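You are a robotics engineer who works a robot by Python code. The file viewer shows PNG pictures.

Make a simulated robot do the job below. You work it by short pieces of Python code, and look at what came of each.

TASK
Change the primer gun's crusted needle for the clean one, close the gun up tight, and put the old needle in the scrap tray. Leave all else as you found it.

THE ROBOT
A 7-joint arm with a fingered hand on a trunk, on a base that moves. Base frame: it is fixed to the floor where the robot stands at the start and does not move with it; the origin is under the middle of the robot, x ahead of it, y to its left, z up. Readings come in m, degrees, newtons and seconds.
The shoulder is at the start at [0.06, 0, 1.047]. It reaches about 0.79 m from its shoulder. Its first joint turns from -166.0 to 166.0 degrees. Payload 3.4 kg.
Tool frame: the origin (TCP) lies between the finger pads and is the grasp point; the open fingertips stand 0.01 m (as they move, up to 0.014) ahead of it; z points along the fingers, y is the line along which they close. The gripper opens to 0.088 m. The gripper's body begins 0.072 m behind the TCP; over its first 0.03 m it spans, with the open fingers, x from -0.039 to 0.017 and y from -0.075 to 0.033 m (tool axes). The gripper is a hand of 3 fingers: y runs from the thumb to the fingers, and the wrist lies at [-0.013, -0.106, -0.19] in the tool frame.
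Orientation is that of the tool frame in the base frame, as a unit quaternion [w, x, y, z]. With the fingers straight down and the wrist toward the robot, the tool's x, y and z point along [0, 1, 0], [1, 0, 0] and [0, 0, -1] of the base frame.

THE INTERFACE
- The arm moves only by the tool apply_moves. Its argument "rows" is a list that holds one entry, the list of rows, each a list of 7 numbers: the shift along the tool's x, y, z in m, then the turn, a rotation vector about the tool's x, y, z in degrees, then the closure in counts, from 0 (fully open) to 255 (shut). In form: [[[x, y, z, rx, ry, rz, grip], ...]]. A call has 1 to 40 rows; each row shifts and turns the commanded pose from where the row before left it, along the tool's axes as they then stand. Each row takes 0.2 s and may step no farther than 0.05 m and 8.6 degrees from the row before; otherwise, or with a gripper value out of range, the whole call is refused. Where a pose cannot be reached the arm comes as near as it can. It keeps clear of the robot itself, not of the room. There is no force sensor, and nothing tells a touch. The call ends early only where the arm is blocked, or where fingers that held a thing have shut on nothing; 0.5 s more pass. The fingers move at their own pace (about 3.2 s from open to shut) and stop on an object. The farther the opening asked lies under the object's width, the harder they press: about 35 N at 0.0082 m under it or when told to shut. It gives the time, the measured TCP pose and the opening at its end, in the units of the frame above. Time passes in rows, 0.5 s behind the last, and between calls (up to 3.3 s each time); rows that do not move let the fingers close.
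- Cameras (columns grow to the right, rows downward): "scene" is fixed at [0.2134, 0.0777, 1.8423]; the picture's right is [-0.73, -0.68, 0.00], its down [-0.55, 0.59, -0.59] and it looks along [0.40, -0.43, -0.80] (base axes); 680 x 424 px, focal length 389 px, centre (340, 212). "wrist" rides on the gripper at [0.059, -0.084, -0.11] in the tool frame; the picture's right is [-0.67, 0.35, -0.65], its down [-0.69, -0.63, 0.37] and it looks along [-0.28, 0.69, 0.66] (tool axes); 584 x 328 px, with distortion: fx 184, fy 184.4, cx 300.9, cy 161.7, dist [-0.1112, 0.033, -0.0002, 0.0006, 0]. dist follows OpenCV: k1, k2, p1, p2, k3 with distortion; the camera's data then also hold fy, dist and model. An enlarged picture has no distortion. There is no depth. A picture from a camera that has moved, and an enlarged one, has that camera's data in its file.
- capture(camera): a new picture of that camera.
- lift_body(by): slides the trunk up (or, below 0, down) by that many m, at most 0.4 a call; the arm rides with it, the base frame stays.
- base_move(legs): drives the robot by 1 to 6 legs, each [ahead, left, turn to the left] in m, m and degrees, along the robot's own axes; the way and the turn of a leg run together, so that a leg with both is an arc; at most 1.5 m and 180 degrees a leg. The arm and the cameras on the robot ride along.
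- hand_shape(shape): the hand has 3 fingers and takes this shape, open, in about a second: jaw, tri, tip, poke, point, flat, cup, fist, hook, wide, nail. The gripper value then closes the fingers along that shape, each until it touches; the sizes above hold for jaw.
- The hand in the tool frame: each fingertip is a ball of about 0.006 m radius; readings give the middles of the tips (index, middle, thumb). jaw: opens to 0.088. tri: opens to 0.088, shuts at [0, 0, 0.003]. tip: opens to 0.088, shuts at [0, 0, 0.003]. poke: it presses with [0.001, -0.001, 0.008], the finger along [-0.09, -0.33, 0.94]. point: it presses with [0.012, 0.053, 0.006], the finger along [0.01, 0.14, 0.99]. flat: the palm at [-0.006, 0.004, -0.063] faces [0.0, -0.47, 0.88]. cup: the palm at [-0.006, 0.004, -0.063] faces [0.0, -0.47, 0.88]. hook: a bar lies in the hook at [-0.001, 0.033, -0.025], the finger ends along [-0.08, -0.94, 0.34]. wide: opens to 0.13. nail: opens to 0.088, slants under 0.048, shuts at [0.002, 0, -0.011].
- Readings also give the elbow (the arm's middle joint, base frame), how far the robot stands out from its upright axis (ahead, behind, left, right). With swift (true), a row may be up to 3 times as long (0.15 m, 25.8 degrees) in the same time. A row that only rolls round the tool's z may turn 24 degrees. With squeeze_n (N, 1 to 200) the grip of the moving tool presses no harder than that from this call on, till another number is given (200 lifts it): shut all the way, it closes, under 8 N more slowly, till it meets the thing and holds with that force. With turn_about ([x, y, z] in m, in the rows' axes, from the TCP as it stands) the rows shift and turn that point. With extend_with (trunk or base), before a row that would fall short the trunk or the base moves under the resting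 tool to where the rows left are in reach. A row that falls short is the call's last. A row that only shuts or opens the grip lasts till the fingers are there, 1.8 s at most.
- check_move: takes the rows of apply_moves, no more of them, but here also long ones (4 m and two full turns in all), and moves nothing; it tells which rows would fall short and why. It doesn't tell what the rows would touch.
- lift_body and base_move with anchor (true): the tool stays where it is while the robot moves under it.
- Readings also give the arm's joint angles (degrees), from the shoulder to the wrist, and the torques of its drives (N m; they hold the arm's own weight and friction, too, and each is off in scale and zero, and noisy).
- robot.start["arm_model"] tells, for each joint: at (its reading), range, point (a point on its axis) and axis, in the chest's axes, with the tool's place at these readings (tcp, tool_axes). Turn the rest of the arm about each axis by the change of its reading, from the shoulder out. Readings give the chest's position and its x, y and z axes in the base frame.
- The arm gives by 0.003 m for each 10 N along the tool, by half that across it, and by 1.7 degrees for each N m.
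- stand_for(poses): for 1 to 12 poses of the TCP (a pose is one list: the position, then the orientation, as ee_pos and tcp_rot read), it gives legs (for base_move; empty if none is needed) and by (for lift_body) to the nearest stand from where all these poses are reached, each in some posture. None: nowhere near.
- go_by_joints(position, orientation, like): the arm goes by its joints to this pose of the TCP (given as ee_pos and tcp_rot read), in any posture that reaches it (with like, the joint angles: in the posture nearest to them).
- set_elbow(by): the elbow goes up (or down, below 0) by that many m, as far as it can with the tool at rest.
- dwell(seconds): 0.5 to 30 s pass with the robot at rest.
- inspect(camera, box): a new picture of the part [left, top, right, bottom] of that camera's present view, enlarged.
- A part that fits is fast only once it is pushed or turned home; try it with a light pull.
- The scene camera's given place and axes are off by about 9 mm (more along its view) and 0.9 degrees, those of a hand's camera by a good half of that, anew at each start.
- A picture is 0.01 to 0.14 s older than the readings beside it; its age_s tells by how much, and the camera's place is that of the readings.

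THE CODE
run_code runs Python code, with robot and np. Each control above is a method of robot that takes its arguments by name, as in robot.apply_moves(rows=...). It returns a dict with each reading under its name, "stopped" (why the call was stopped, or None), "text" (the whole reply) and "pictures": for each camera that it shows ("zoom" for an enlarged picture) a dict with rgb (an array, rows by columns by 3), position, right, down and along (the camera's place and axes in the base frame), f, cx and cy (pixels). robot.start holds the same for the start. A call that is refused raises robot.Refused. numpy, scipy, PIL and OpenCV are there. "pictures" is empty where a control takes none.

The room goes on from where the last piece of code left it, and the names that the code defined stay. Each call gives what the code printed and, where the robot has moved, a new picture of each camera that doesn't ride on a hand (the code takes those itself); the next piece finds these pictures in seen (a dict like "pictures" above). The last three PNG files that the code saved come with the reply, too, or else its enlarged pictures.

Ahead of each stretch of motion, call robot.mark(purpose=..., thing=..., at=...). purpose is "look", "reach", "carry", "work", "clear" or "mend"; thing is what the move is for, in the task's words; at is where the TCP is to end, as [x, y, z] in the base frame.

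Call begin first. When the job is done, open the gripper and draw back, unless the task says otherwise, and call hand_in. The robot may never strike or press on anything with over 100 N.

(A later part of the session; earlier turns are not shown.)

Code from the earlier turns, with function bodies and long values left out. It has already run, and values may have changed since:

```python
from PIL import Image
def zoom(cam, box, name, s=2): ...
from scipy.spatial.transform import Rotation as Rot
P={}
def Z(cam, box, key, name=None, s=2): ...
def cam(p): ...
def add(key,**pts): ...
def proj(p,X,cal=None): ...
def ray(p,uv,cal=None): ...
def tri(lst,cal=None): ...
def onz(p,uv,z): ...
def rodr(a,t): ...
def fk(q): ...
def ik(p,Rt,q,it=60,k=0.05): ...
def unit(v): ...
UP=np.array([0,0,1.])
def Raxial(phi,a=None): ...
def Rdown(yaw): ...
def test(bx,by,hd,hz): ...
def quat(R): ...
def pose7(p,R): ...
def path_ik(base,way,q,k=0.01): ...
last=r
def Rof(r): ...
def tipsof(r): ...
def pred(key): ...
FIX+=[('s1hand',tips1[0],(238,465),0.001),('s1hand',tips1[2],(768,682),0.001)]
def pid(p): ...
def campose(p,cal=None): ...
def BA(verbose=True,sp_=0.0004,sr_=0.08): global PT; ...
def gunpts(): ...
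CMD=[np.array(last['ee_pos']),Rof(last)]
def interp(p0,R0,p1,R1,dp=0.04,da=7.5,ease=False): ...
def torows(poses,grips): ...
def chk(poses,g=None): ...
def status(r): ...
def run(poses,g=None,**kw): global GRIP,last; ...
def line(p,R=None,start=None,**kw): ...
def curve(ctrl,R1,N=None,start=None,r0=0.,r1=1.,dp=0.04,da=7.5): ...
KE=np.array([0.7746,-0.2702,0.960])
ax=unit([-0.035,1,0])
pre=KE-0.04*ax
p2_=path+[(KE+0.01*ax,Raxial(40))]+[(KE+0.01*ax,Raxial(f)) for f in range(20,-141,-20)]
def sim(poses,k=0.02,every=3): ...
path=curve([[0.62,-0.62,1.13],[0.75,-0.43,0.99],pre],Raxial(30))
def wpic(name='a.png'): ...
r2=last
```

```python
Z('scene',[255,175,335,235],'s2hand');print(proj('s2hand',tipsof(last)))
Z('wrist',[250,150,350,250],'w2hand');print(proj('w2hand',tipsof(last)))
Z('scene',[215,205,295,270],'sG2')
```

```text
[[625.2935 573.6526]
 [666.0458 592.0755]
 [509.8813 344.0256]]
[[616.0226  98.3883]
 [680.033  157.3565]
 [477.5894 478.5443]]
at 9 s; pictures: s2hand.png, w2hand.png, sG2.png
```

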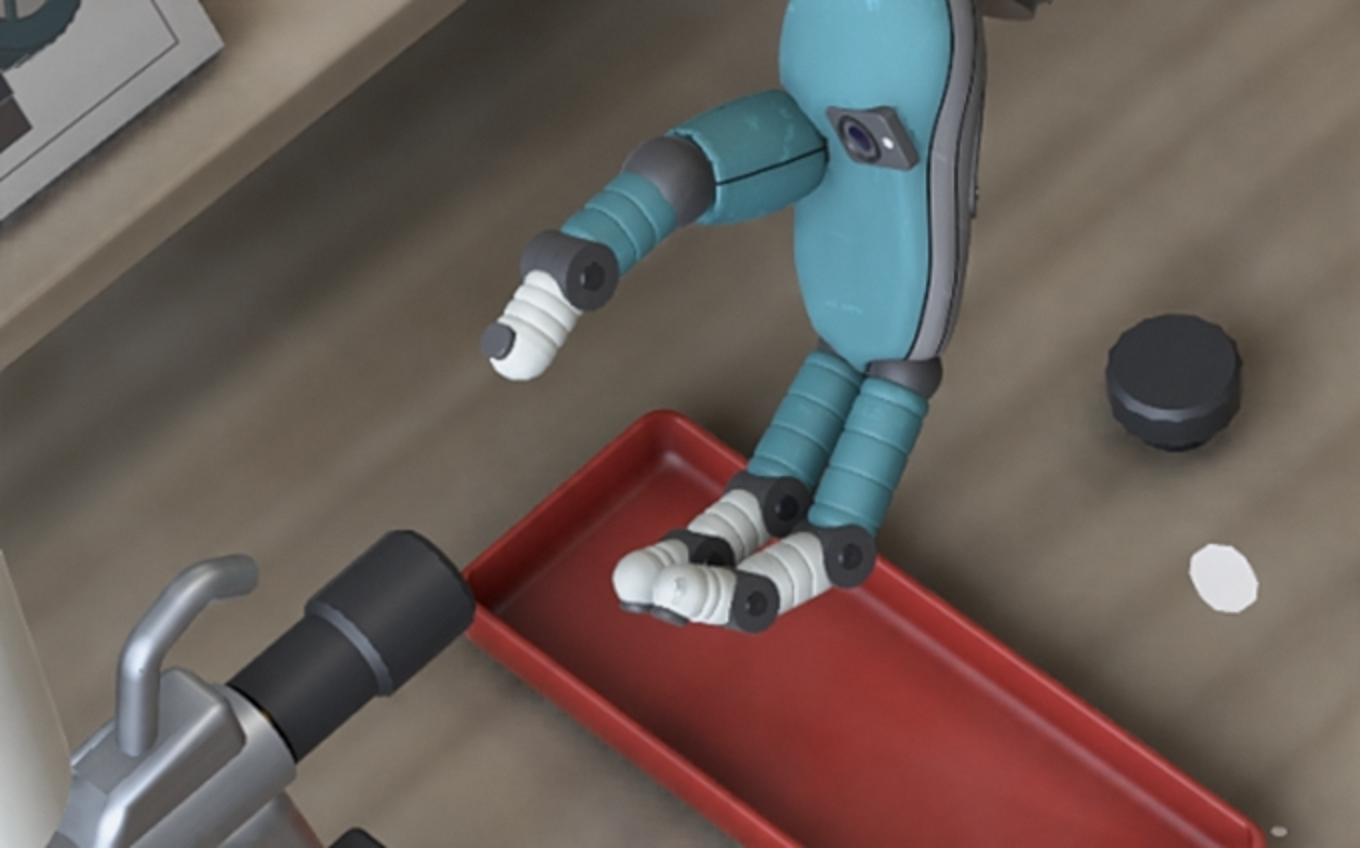

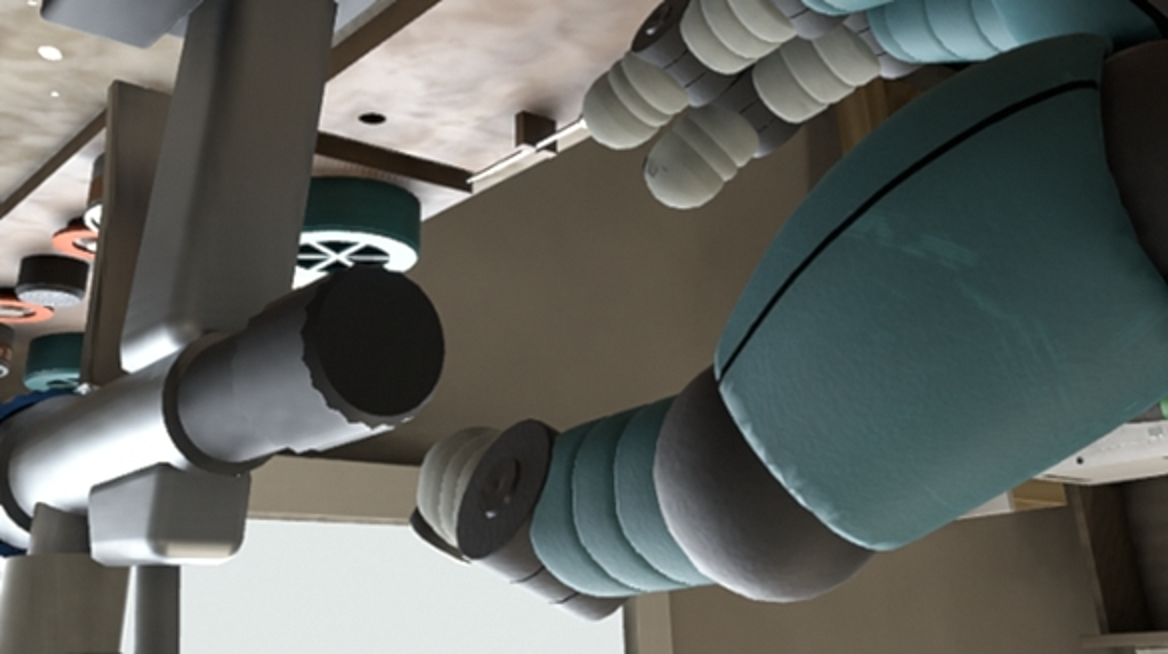

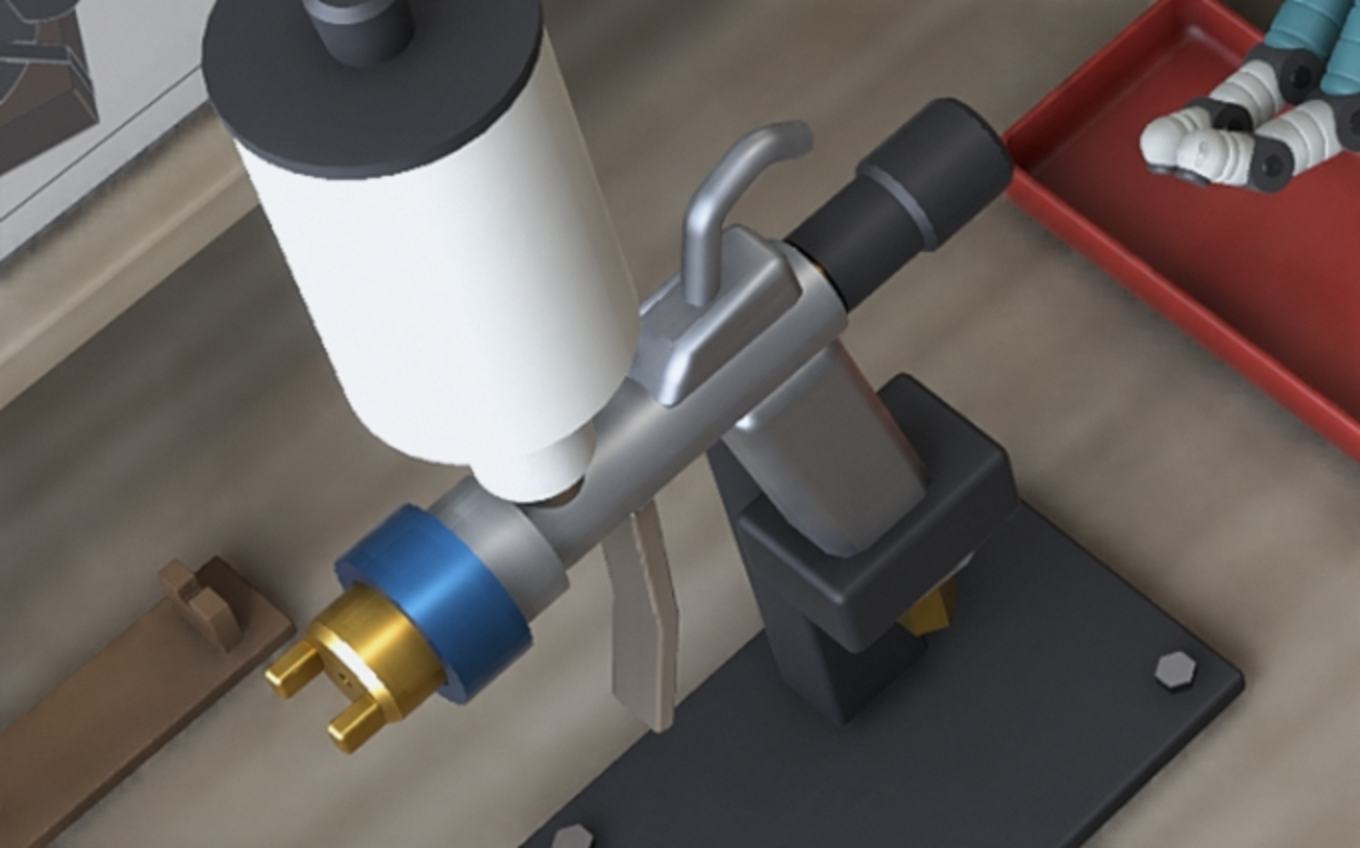

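```python
add('w2a',bolt1=(126,421),cBR=(702,266),cFR=(821,469),hole2=(310,615.5),peg=(429,584),sp10=(844.5,340),sp6=(290,454.5),sp7=(499,318),sp8=(671.5,69.5),sp9=(750.5,187.5))
add('w2b',bolt3=(343,382),bolt4=(485,141),sp3=(363,602),hole1=(582,646.5),sp4=(366,630))
add('w1a',bolt4=(555,99));add('w0peg',bolt4=(640,41))
add('s2hand',sp11=(1223,578))
tips2=tipsof(last)
FIX+=[('s2hand',tips2[0],(641,579),0.0006),('s2hand',tips2[1],(681,593),0.0006),('s2hand',tips2[2],(520,351),0.0006),('w2hand',tips2[0],(620,112),0.0006),('w2hand',tips2[1],(680,172),0.0006)]
BA(True);gunpts()
from PIL import ImageDraw
def basis(a):
    a=unit(a);e1=unit(np.cross(a,UP if abs(a[2])<0.9 else [0,1,0]));return e1,np.cross(e1,a)
def circ(c,a,r,n=72):
    e1,e2=basis(a);t=np.linspace(0,2*np.pi,n);return c+r*(np.cos(t)[:,None]*e1+np.sin(t)[:,None]*e2)
def draw(key,O,a,rings,name,marks=()):
    p=P[key];im=Image.fromarray(p['rgb']);im=im.resize((im.width*p['s'],im.height*p['s']),Image.BICUBIC);d=ImageDraw.Draw(im)
    for s,r in rings:
        for u,v in proj(key,circ(O+s*a,a,r,48)): d.ellipse([u-1.3,v-1.3,u+0.7,v+0.7],fill=(0,255,0))
    for X in marks:
        u,v=proj(key,X);d.line([u-6,v,u+6,v],fill=(255,0,255));d.line([u,v-6,u,v+6],fill=(255,0,255))
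    im.save(name)
def dsil(key,uv,O,a):
    o,d=ray(key,uv);n=unit(np.cross(d,a));return abs((O-o)@n)
def dring(key,uv,c,a,r):
    o,d=ray(key,uv);X=circ(c,a,r,720)-o
    D=X-np.outer(X@d,d);i=np.argmin(np.linalg.norm(D,axis=1));t=unit(D[(i+1)%719]-D[i-1 if i else -2]);return np.cross(t,D[i])@d
print('knob end',tri([('sG',(860,221)),('w0g2',(812,568)),('w2g',(803,222))]))
```

```text
cal {'scene': array([ 0.0049,  0.0025,  0.001 ,  0.0015, -0.007 ,  0.0093]), 'wrist': array([-0.0018,  0.0002, -0.0017, -0.007 , -0.002 ,  0.0074])} sd [0.0017 0.0016 0.0009 0.0015 0.0015 0.0009 0.0005 0.0005 0.0005 0.0014 0.0013 0.0013] cost 31.853485068391123 109
poff [array([ 0.    ,  0.0004, -0.0001, -0.0002, -0.0005, -0.0004]), array([-0.0001,  0.    ,  0.0001, -0.0007,  0.0001, -0.0003]), array([ 0.    , -0.0004,  0.    ,  0.0006,  0.0003,  0.0011])]
bolt1 [ 0.7464 -0.2695  0.7715] [0.0004 0.0004 0.0006] [('sB', 0.8), ('w0peg', 1.0), ('w1a', 0.7), ('w2a', 0.7)]
bolt2 [ 0.7418 -0.144   0.771 ] [0.001  0.0005 0.0017] [('sC', 0.1), ('w0gun', 0.2)]
bolt3 [ 0.8175 -0.1409  0.7713] [0.0005 0.0005 0.0006] [('sC', 0.8), ('w0gun', 1.7), ('w2b', 0.3)]
bolt4 [ 0.8222 -0.2668  0.771 ] [0.0005 0.0005 0.0007] [('w2b', 0.8), ('w1a', 0.7), ('w0peg', 1.9)]
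cBL [0.642  0.0295 0.7761] [0.0007 0.0006 0.001 ] [('sA', 1.0), ('w0needle', 1.8)]
cBR [ 0.6596 -0.4197  0.775 ] [0.0004 0.0004 0.0005] [('sB', 0.3), ('w0peg', 0.8), ('w1a', 0.5), ('w2a', 0.2)]
cFR [ 0.5406 -0.4241  0.7744] [0.0004 0.0004 0.0006] [('sB', 0.3), ('w0peg', 2.2), ('w1a', 0.5), ('w2a', 0.5)]
hole1 [0.6089 0.0036 0.7754] [0.0005 0.0005 0.0008] [('sA', 0.3), ('w0needle', 0.2), ('w2b', 0.6)]
hole2 [ 0.6185 -0.2462  0.7753] [0.0004 0.0004 0.0006] [('sB', 0.1), ('w0peg', 0.7), ('w2a', 0.5)]
lid [ 0.7752 -0.1506  1.1333] [0.0009 0.0004 0.0008] [('sG', 0.6), ('w0gun', 3.2)]
ntail [ 0.5541 -0.1371  0.7901] [0.0006 0.0005 0.0011] [('sA', 0.7), ('w0needle', 1.1)]
ntip [0.5482 0.0098 0.7899] [0.0006 0.0006 0.001 ] [('sA', 0.1), ('w0needle', 0.2)]
peg [ 0.6155 -0.302   0.791 ] [0.0004 0.0004 0.0006] [('sB', 0.8), ('w0peg', 1.4), ('w2a', 0.4)]
pin [ 0.5613 -0.1936  0.7859] [0.0006 0.0005 0.0012] [('sP', 0.3), ('w0peg', 0.5)]
sp1 [0.7566 0.0225 0.7597] [0.0006 0.0005 0.0006] [('sA', 0.1), ('w0gun', 0.3)]
sp10 [ 0.5808 -0.4438  0.7597] [0.0005 0.0004 0.0005] [('sB', 0.7), ('w0peg', 0.5), ('w1a', 0.4), ('w2a', 0.6)]
sp11 [ 0.7657 -0.4762  0.7598] [0.0006 0.0004 0.0005] [('w1a', 0.5), ('w0peg', 0.1), ('s2hand', 0.1)]
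sp2 [0.7438 0.0288 0.7597] [0.0006 0.0006 0.0006] [('sA', 0.2), ('w0gun', 0.4)]
sp3 [0.7352 0.0602 0.7598] [0.0006 0.0006 0.0005] [('sA', 0.2), ('w0gun', 0.6), ('w2b', 0.2)]
sp4 [0.7185 0.0986 0.7597] [0.0006 0.0006 0.0005] [('sA', 0.3), ('w0gun', 0.5), ('w2b', 0.5)]
sp5 [0.6416 0.0589 0.7597] [0.0005 0.0006 0.0006] [('sA', 0.2), ('w0needle', 0.3)]
sp6 [ 0.6839 -0.291   0.7597] [0.0004 0.0004 0.0005] [('sB', 0.4), ('w0peg', 0.7), ('w1a', 0.2), ('w2a', 0.4)]
sp7 [ 0.6763 -0.3701  0.7597] [0.0004 0.0004 0.0005] [('sB', 0.8), ('w0peg', 0.6), ('w1a', 0.3), ('w2a', 0.7)]
sp8 [ 0.7059 -0.4314  0.7598] [0.0005 0.0004 0.0005] [('sB', 0.6), ('w0peg', 0.4), ('w1a', 0.5), ('w2a', 0.6)]
sp9 [ 0.6595 -0.4366  0.7598] [0.0005 0.0004 0.0005] [('sB', 0.2), ('w0peg', 0.1), ('w1a', 0.3), ('w2a', 0.1)]
wash [ 0.7088 -0.5079  0.7737] [0.0007 0.0005 0.0009] [('w1a', 0.1), ('w0peg', 0.1)]
knob end (array([ 0.7767, -0.2684,  0.9627]), [np.float64(0.19), np.float64(0.19)])
body end (array([ 0.7753, -0.2202,  0.9615]), [np.float64(0.21), np.float64(0.21)])
nose (array([ 0.7727, -0.096 ,  0.9604]), [np.float64(0.1), np.float64(0.1)])
knob end (array([ 0.7791, -0.2691,  0.9599]), [np.float64(0.72), np.float64(1.12), np.float64(0.63)])
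at 9 s; pictures: none, as the robot has not moved
```

```python
from scipy.ndimage import map_coordinates,gaussian_filter
def samp(key,uv):
    p=P[key]
    if 'fl' not in p: p['fl']=[gaussian_filter(p['rgb'][...,c].astype(float),0.6) for c in range(3)]
    uv=np.asarray(uv)/p['s']-0.5
    return np.stack([map_coordinates(f,[uv[...,1],uv[...,0]],order=1,mode='nearest') for f in p['fl']],-1)
def edges(key,O,a,s0,s1,r,w=0.0025):
    o,_=campose(P[key]);c=O+a*(s0+s1)/2;n=unit(np.cross(c-o,a));out=[]
    for sg in(-1,1):
        t=sg*r+np.linspace(-w,w,101);X=O+np.linspace(s0,s1,15)[:,None,None]*a+t[None,:,None]*n
        I=samp(key,proj(key,X)).mean(0);g=np.linalg.norm(np.gradient(I,axis=0),axis=1);g=gaussian_filter(g,2);i=np.argmax(g);out.append((t[i],g[i]))
    return n,(out[0][0]+out[1][0])/2,(out[1][0]-out[0][0])/2,min(out[0][1],out[1][1])
ax=unit([-np.tan(np.radians(2.1)),1,0]);O=np.array([0.7775,-0.2205,0.9600])
for key in('sG2','w0g2','w2g'):
    for nm,s0_,s1_,rr in[('grip',-0.044,-0.03,0.012),('sleeve',-0.02,-0.005,0.0098),('body',0.0015,0.004,0.012),('body2',0.062,0.068,0.012),('head',0.083,0.09,0.015),('ring',0.097,0.108,0.019),('cap',0.116,0.122,0.012)]:
        n,off,rad,g=edges(key,O,ax,s0_,s1_,rr);print(key,nm,n.round(2),'off',round(off*1e3,2),'r',round(rad*1e3,2),round(g,1))
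RINGS=[(0,0.012),(-0.001,0.0098),(-0.026,0.012),(-0.047,0.012),(-0.0485,0.0105),(0.079,0.015),(0.095,0.019),(0.11,0.019),(0.125,0.001)]
for k,nm in(('sG2','a'),('w0g2','b'),('w2g','c')): draw(k,O,ax,RINGS,nm+'.png')
```

```text
sG2 grip [0.84 0.03 0.54] off -0.6 r 12.35 3.9
sG2 sleeve [0.84 0.03 0.54] off -0.62 r 10.37 5.6
sG2 body [0.84 0.03 0.54] off 2.5 r 12.0 0.5
sG2 body2 [0.84 0.03 0.54] off -1.8 r 11.3 0.4
sG2 head [0.84 0.03 0.54] off -0.72 r 15.48 2.6
sG2 ring [0.84 0.03 0.54] off -0.85 r 19.25 3.7
sG2 cap [0.84 0.03 0.54] off -0.8 r 13.45 4.1
w0g2 grip [0.55 0.02 0.83] off 0.7 r 12.6 0.7
w0g2 sleeve [0.55 0.02 0.83] off -0.17 r 9.98 0.4
w0g2 body [0.55 0.02 0.83] off 0.15 r 12.65 0.8
w0g2 body2 [0.55 0.02 0.83] off -1.1 r 11.6 0.8
w0g2 head [0.55 0.02 0.83] off -0.17 r 15.62 0.9
w0g2 ring [0.55 0.02 0.83] off 0.6 r 19.1 1.8
w0g2 cap [0.55 0.02 0.83] off -0.35 r 13.6 1.3
w2g grip [ 0.43  0.02 -0.9 ] off 0.37 r 12.58 20.7
w2g sleeve [ 0.43  0.02 -0.9 ] off 0.33 r 10.52 1.9
w2g body [ 0.43  0.02 -0.9 ] off 0.3 r 10.35 3.3
w2g body2 [ 0.43  0.02 -0.9 ] off 0.92 r 11.72 0.5
w2g head [ 0.43  0.02 -0.9 ] off -0.85 r 16.65 0.2
w2g ring [ 0.43  0.02 -0.9 ] off -0.02 r 16.97 0.5
w2g cap [ 0.43  0.02 -0.9 ] off 2.33 r 12.18 1.0
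at 9 s; pictures: a.png, b.png, c.png
```

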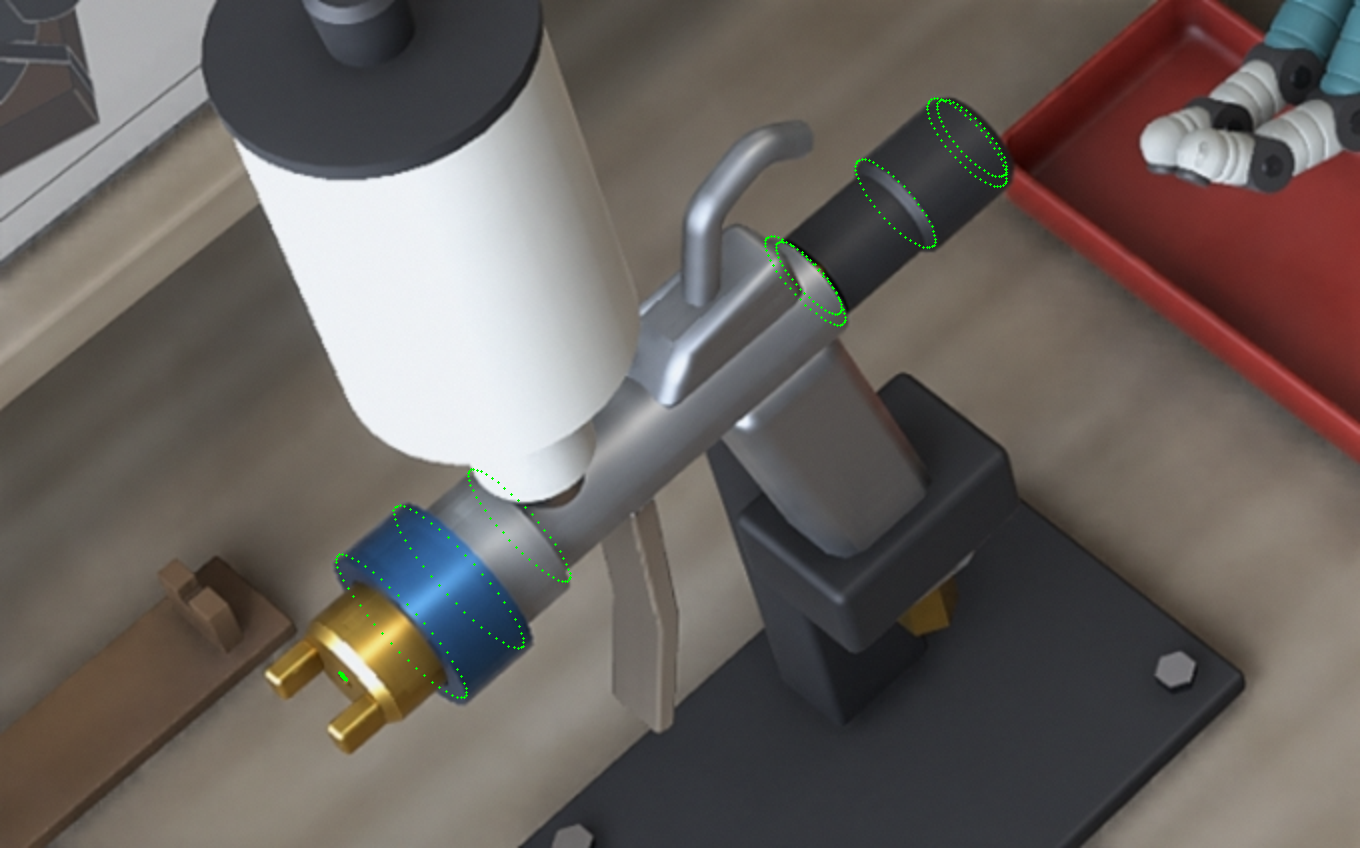

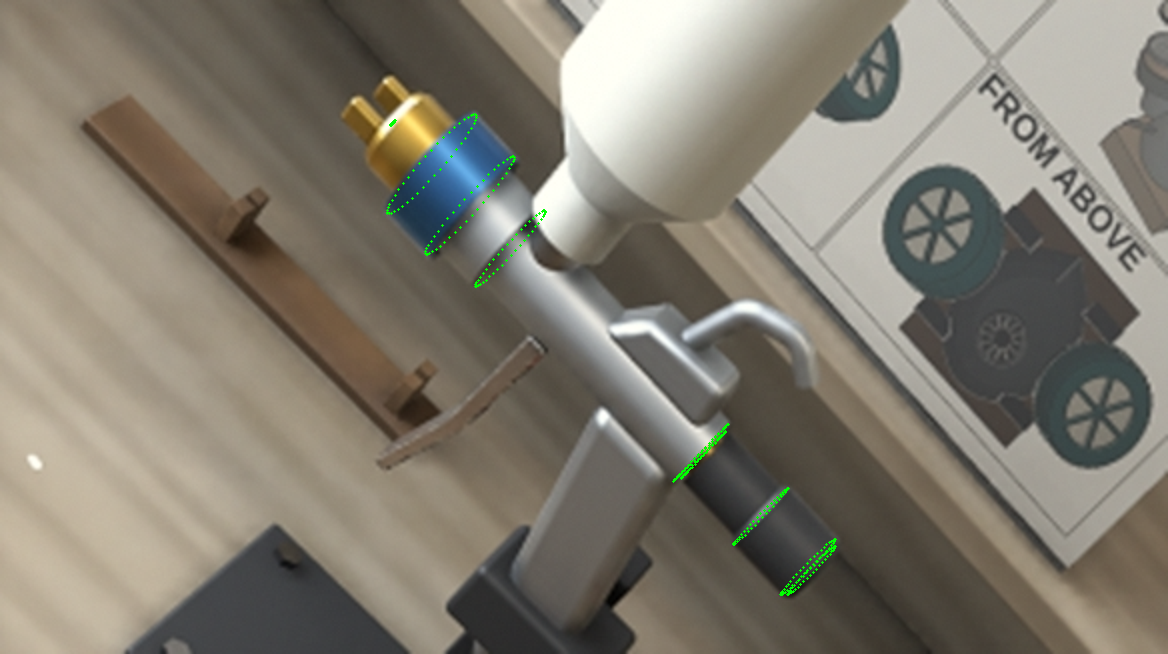

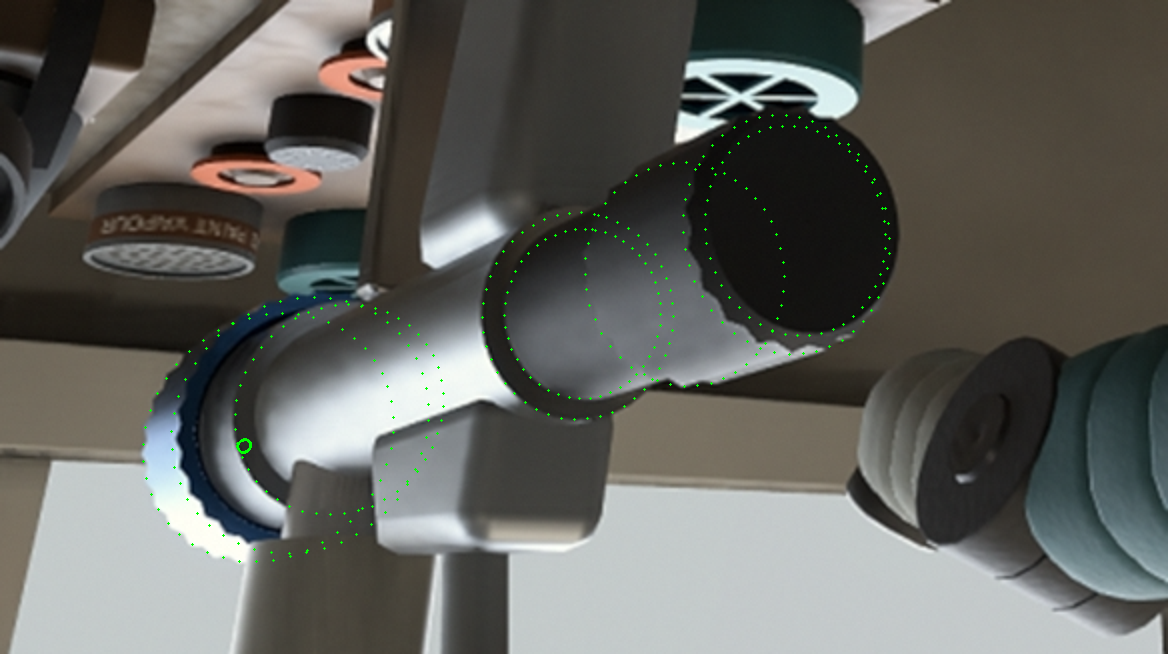

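```python
O=np.array([0.7771,-0.2207,0.9596])
def G(s): return O+s*ax
def L(v): return [float(round(x,4)) for x in v]
robot.mark(purpose='reach',thing="primer gun's rear knob",at=L(G(-0.0385)))
path=line(G(-0.0385)+[0.0003,0,0.0003],dp=0.012)
r=run(path+[path[-1]],[125,135,140,255][-len(path)-1:],squeeze_n=35)
def look(tag,sb=(245,190,315,245),wb=(235,150,335,235)):
    Z('scene',list(sb),'s'+tag,'a.png');Z('wrist',list(wb),'w'+tag,'b.png');P['s'+tag]['r']=P['w'+tag]['r']=last
look('3')
```

```text
t 10.6 stop None pos [0.7788, -0.2756, 0.9614] err mm [ -0.  -16.4   1.5] deg [ 0.09  0.1  -0.1 ] open 0.0211 
  q [-27.2, 49.3, -30.6, 64.5, 76.2, 100.0, 97.7] tau [-5.11, -12.73, 1.83, -5.83, 1.62, 0.19, -0.1] 
  tips [[0.0038, 0.0163, 0.0024], [-0.0083, 0.0169, 0.0032], [-0.0003, -0.0121, 0.0012]] chest [0.2622, -0.5536, 0.9765]
at 11 s; pictures: scene, a.png, b.png
```

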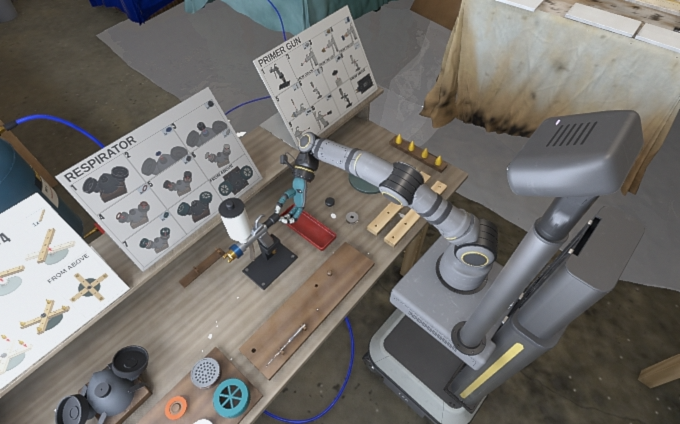

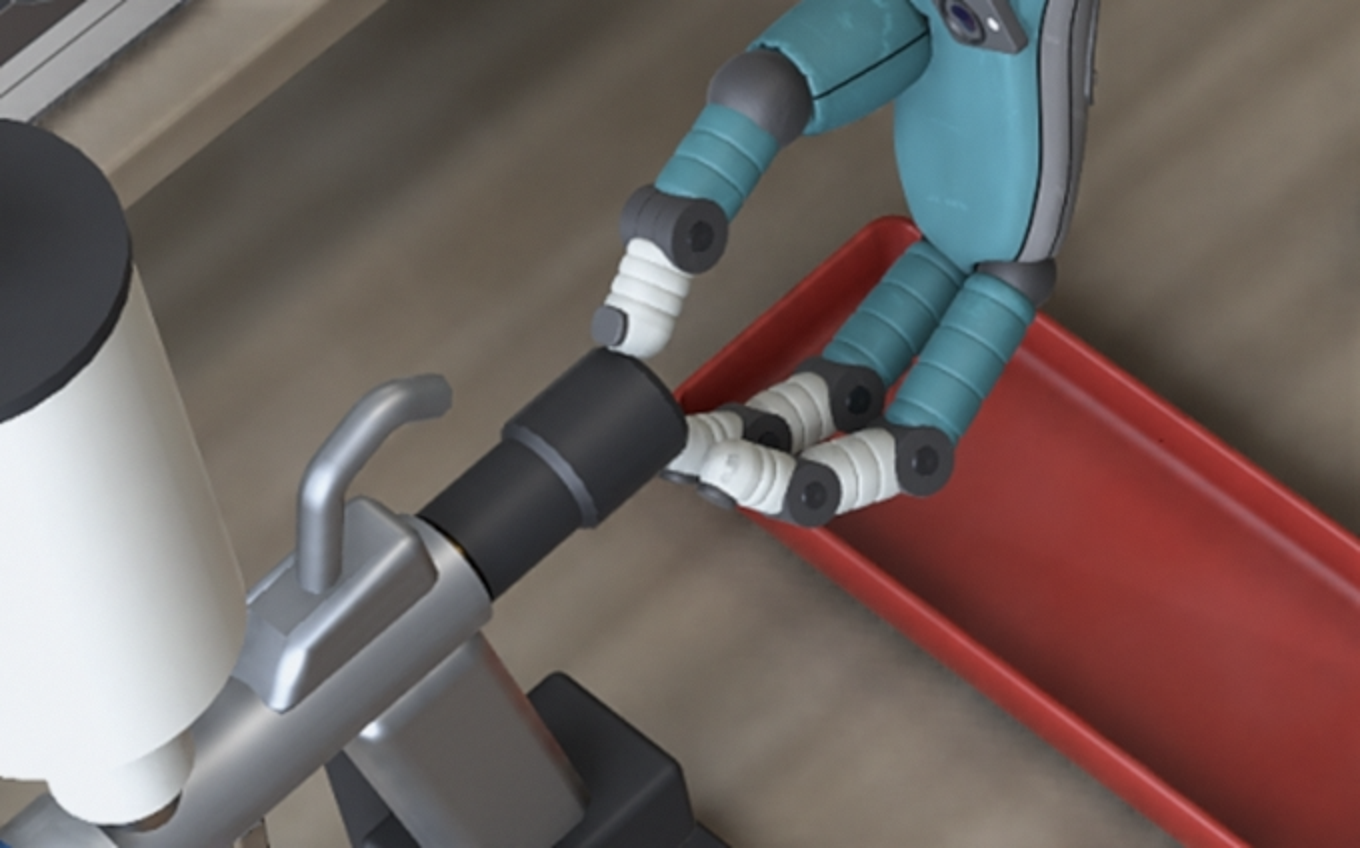

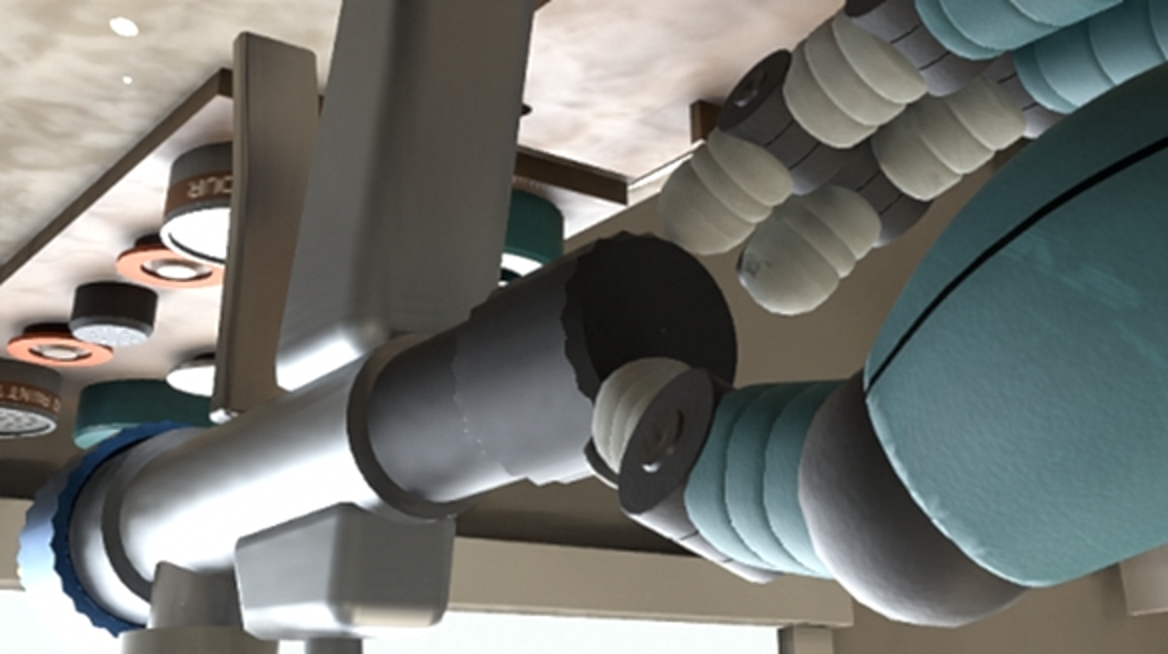

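```python
print(len(path));CMD[0],CMD[1]=path[3][0].copy(),path[3][1].copy()
_torows=torows
def torows(poses,grips):
    assert np.isscalar(grips) or len(grips)==len(poses),(len(grips),len(poses))
    return _torows(poses,grips)
robot.mark(purpose='mend',thing="primer gun's rear knob",at=L(G(-0.059)))
b=(G(-0.059)+[0.0003,0,0.0003],Raxial(30))
r=run([b,b],[125,125])
```

```text
5
t 12.1 stop None pos [0.7799, -0.2783, 0.9609] err mm [0.3 1.4 1. ] deg [-0.03  0.1   0.  ] open 0.0447 
  q [-26.5, 49.5, -30.5, 64.2, 75.9, 100.6, 97.3] tau [0.88, -12.8, -1.72, -4.47, 0.45, 0.42, -0.05] 
  tips [[0.0053, 0.028, 0.0028], [-0.0091, 0.0278, 0.0035], [0.0001, -0.0292, 0.002]] chest [0.2615, -0.5529, 0.9778]
at 12 s; pictures: scene
```

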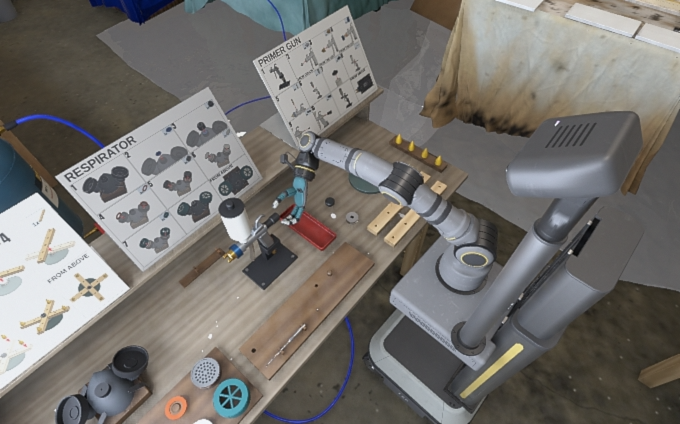

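```python
def err(): return np.array(last['ee_pos'])-CMD[0]
robot.mark(purpose='reach',thing="primer gun's rear knob",at=L(G(-0.0385)))
path=line(G(-0.0385)-0.7*err(),dp=0.011)
r=run(path,125)
def rel(p=None):
    p=np.array(last['ee_pos'] if p is None else p)-O;e1,e2=basis(ax);return (1000*np.array([p@e1,p@ax,p@e2])).round(2)
print(rel())
if abs(rel()[0])<1.2 and abs(rel()[2])<1.2:
    r=run([tuple(CMD)],255,squeeze_n=35);print(rel())
look('4')
```

```text
t 13.0 stop None pos [0.7779, -0.2589, 0.9581] err mm [-0.4  1.2 -0.8] deg [-0.03  0.1   0.  ] open 0.0447 
  q [-27.9, 49.8, -29.5, 63.3, 76.3, 98.8, 98.9] tau [0.17, -12.69, -1.54, -4.41, 0.52, 0.23, -0.03] 
  tips [[0.0053, 0.028, 0.0028], [-0.0091, 0.0278, 0.0035], [0.0001, -0.0292, 0.002]] chest [0.2615, -0.5528, 0.9778]
[ -0.6 -38.2  -1.5]
at 13 s; pictures: scene, a.png, b.png
```

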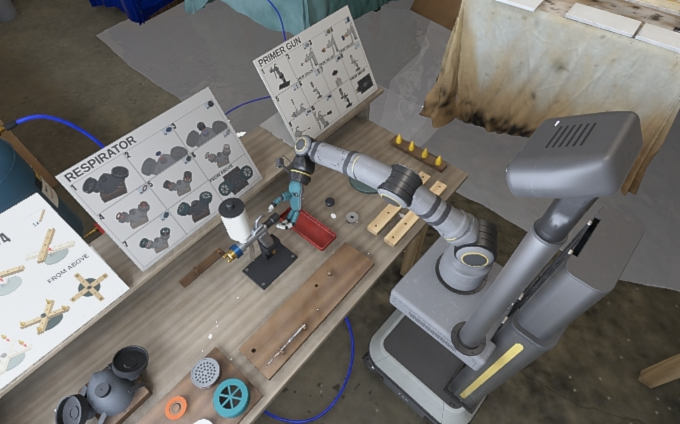

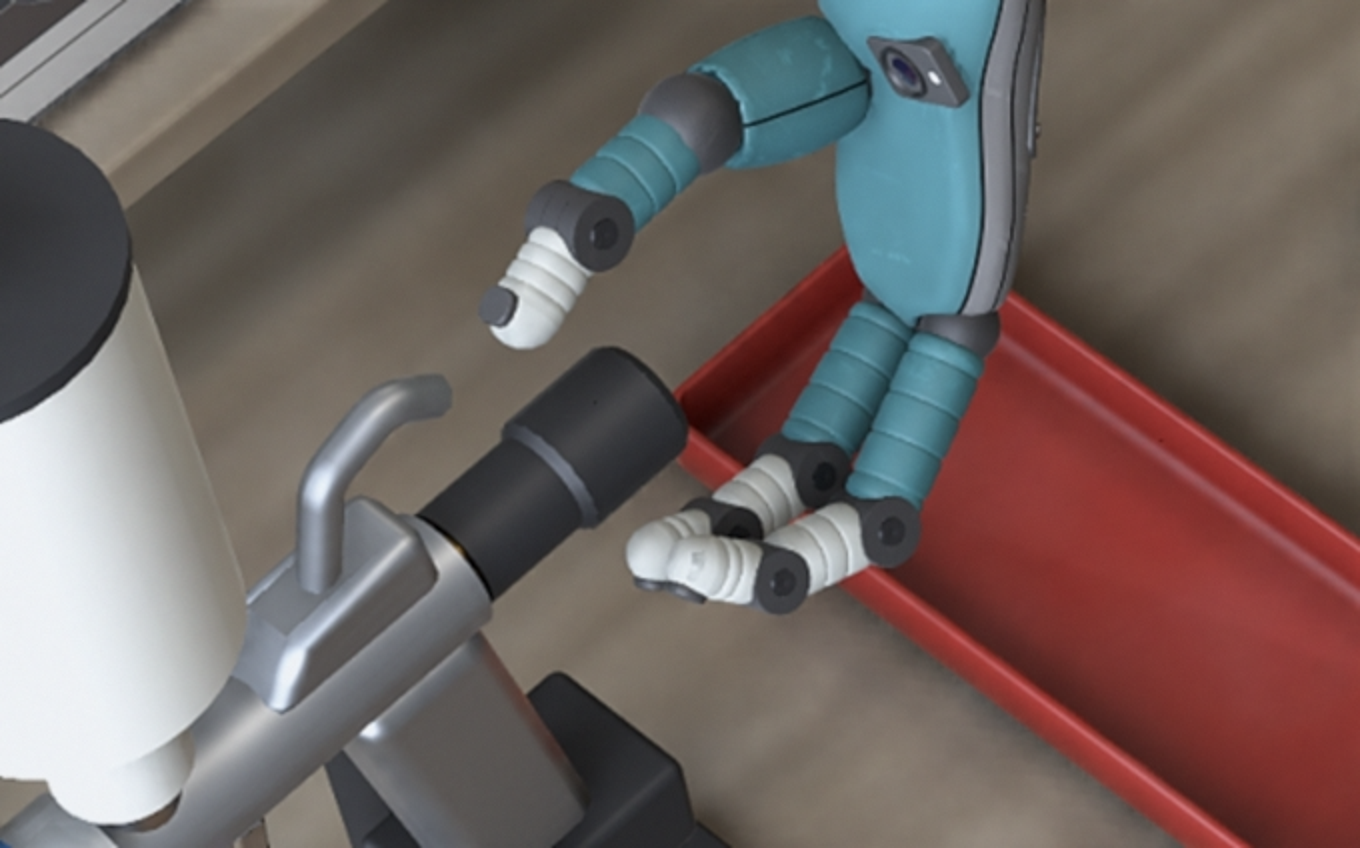

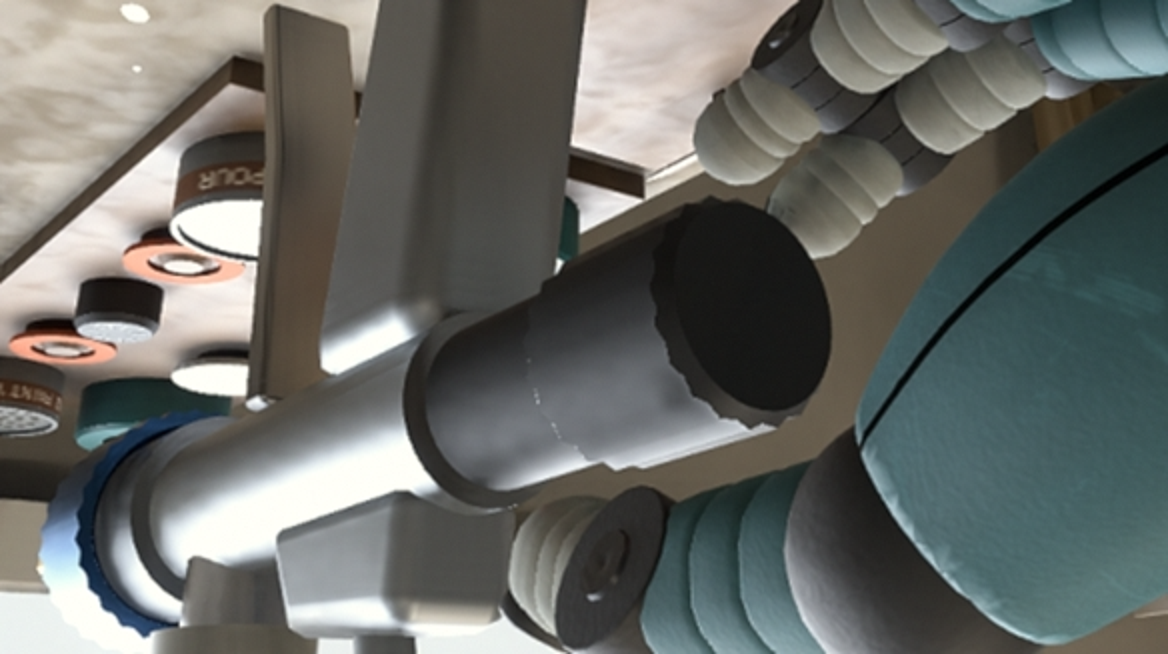

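```python
RINGS=[(0,0.012),(-0.001,0.0102),(-0.026,0.0125),(-0.0475,0.0125),(-0.049,0.0107),(0.079,0.0155),(0.095,0.019),(0.11,0.019)]
draw('w4',O,ax,RINGS,'c.png')
b=(CMD[0]+[0.0004,0,0.0012],CMD[1])
r=run([b,b],[125,255],squeeze_n=35);print(rel())
look('5')
```

```text
t 15.4 stop None pos [0.7779, -0.2597, 0.962] err mm [-0.8  0.4  1.9] deg [ 0.14 -0.08  0.3 ] open 0.0151 
  q [-27.8, 49.8, -29.5, 63.0, 76.3, 98.9, 99.1] tau [0.99, -12.47, -2.14, -4.43, 0.47, -0.3, 0.05] 
  tips [[0.0062, 0.0156, 0.0035], [-0.009, 0.0118, 0.0028], [0.0001, -0.0143, 0.002]] chest [0.2612, -0.5528, 0.9778]
[ -0.63 -39.     2.4 ]
at 15 s; pictures: scene, c.png, a.png, b.png
```

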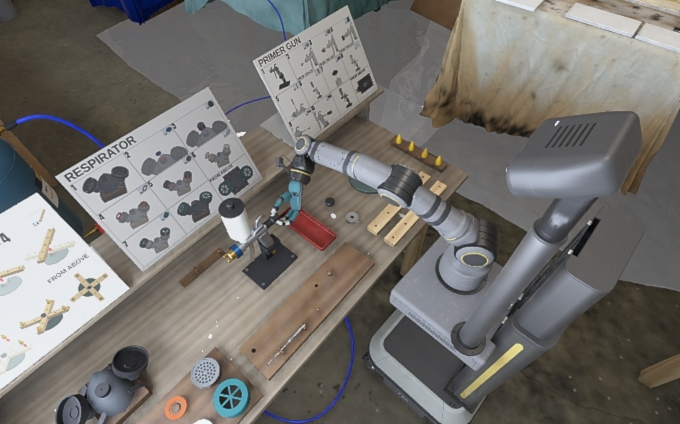

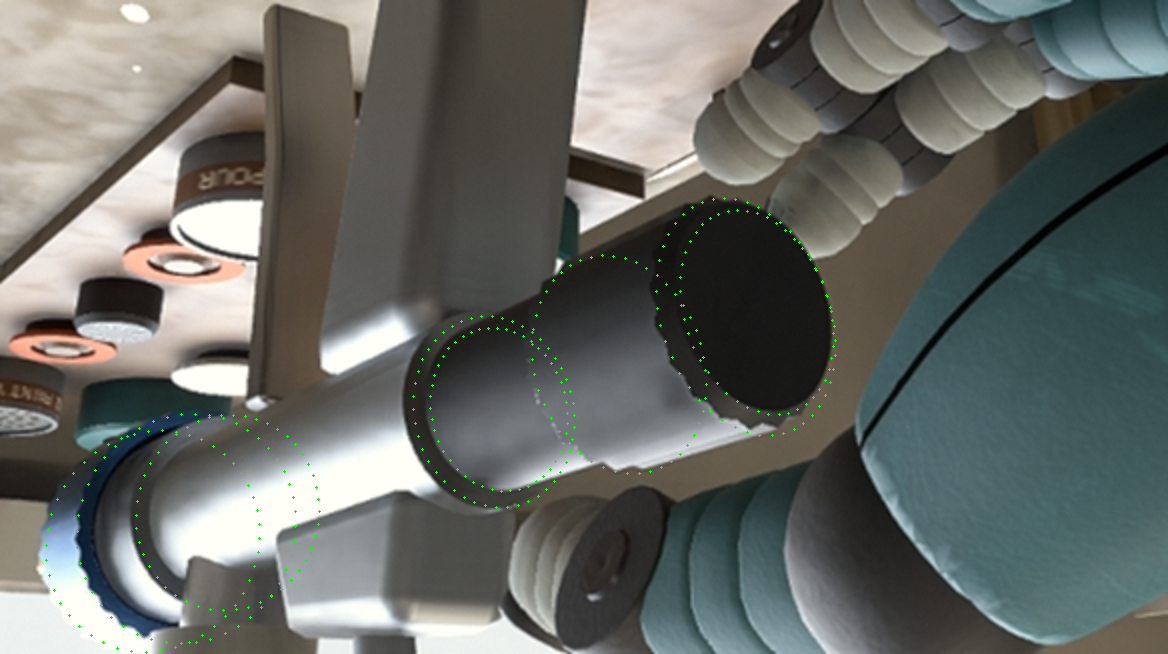

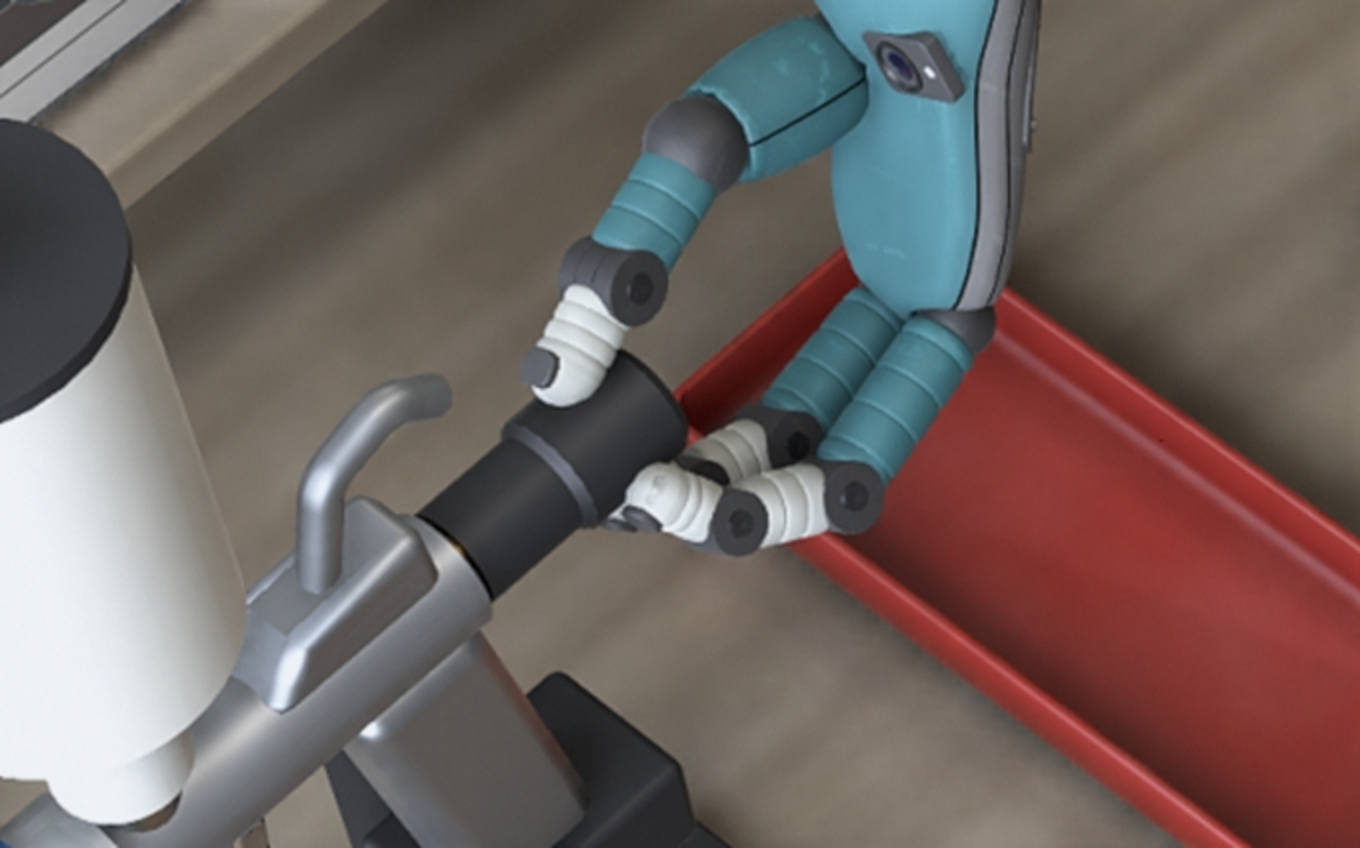

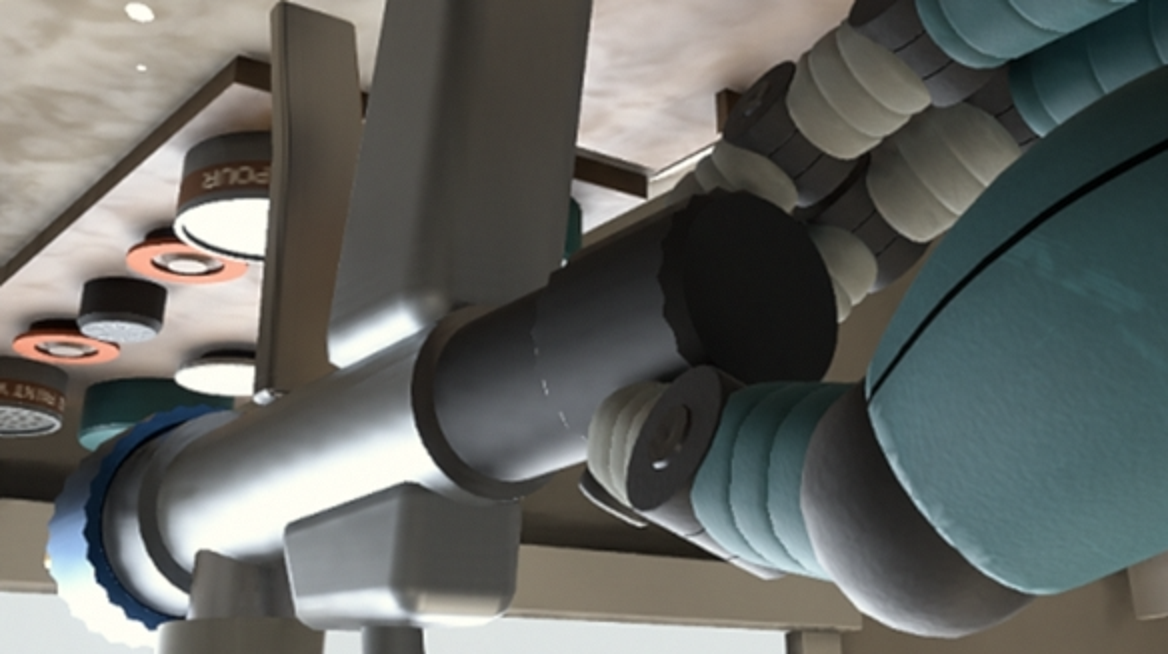

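```python
P['w0hand']['r']=robot.start;P['w2g']['r']=r2
for k in('w0hand','w2g','w3','w4','w5'):
    p=P[k];campose(p);r_=p['r'];R=Rof(r_)
    print(k,p['position'],r_['ee_pos'],R.T@(p['position']-r_['ee_pos']),np.degrees(Rot.from_matrix(R.T@p['R']).as_rotvec()))
draw('w5',O,ax,RINGS,'c.png')
r=robot.capture(camera='wrist');print(r['text'],r.keys(),r['pictures']['wrist']['position'])
print(last['pictures'].keys())
```

```text
w0hand [ 0.1636 -0.2346  1.3713] [0.2467, -0.2934, 1.2612] [ 0.0587 -0.0829 -0.1103] [-41.5881  46.7974 130.8258]
w2g [ 0.8733 -0.4162  1.0028] [0.7755, -0.3104, 0.9596] [ 0.0589 -0.0847 -0.1095] [-41.6417  46.8938 130.7436]
w3 [ 0.8758 -0.3825  1.0045] [0.7788, -0.2756, 0.9614] [ 0.0591 -0.0843 -0.11  ] [-41.6529  46.7696 130.7661]
w4 [ 0.8752 -0.3654  1.0023] [0.7779, -0.2589, 0.9581] [ 0.0586 -0.085  -0.11  ] [-41.7604  46.7782 130.6025]
w5 [ 0.8741 -0.3653  1.005 ] [0.7779, -0.2597, 0.962] [ 0.0579 -0.0832 -0.1094] [-41.4994  46.9184 130.9116]
taken dict_keys(['stopped', 'text', 'taken', 'pictures']) [ 0.8741 -0.3653  1.005 ]
dict_keys([])
at 15 s; pictures: c.png
```

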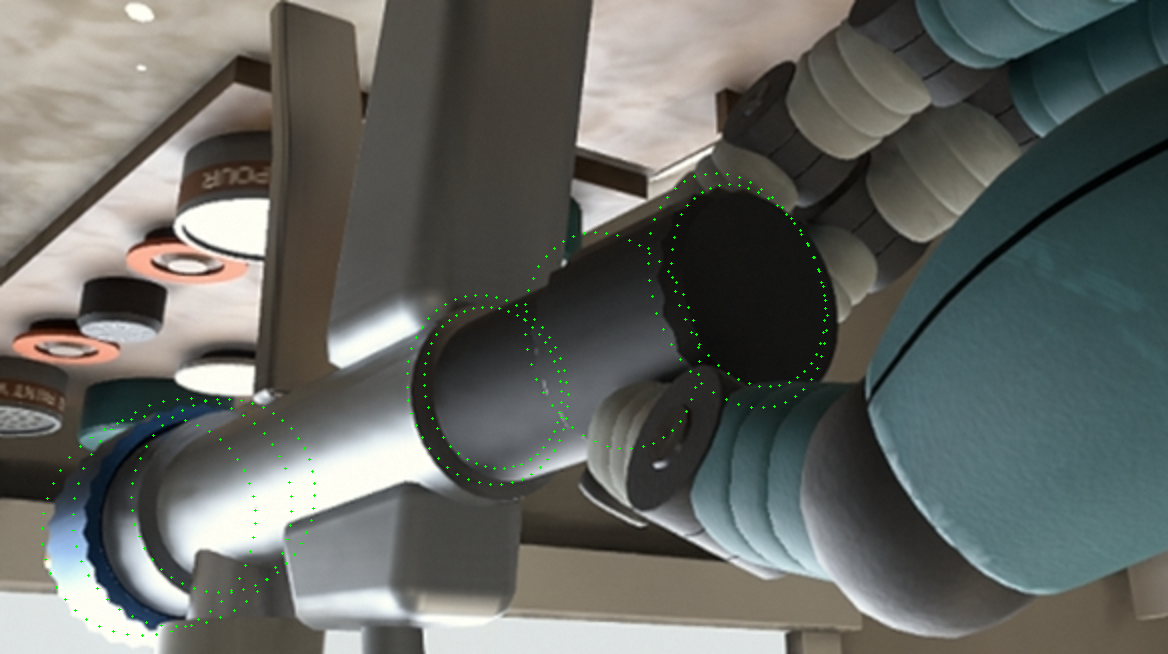

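```python
def roll(d,step=10,ds=0.):
    N=int(np.ceil(abs(d)/step));p,R=CMD
    return [(p+R[:,2]*ds*i/N,R@rodr(UP,np.radians(d*i/N))) for i in range(1,N+1)]
path=roll(-160);chk(path)
robot.mark(purpose='work',thing="primer gun's rear knob",at=L(CMD[0]))
r=run(path);print(rel())
look('6')
```

```text
every row is in reach
fingertips at the last pose, as now bent (base frame): [[0.786, -0.257, 0.975], [0.793, -0.257, 0.962], [0.768, -0.259, 0.952]]
t 19.5 stop None pos [0.7789, -0.2601, 0.9574] err mm [ 0.2  0.  -2.7] deg [ 0.12 -0.06  0.08] open 0.0133 
  q [-33.0, 49.9, -22.2, 101.8, 149.8, 98.2, -91.4] tau [0.1, -16.02, -1.17, -5.68, 0.71, 2.72, 0.35] 
  tips [[0.0037, 0.0146, 0.0022], [-0.0102, 0.0118, 0.0024], [-0.0006, -0.0154, 0.0023]] chest [0.2624, -0.5513, 0.9771]
[  0.36 -39.44  -2.2 ]
at 19 s; pictures: scene, a.png, b.png
```

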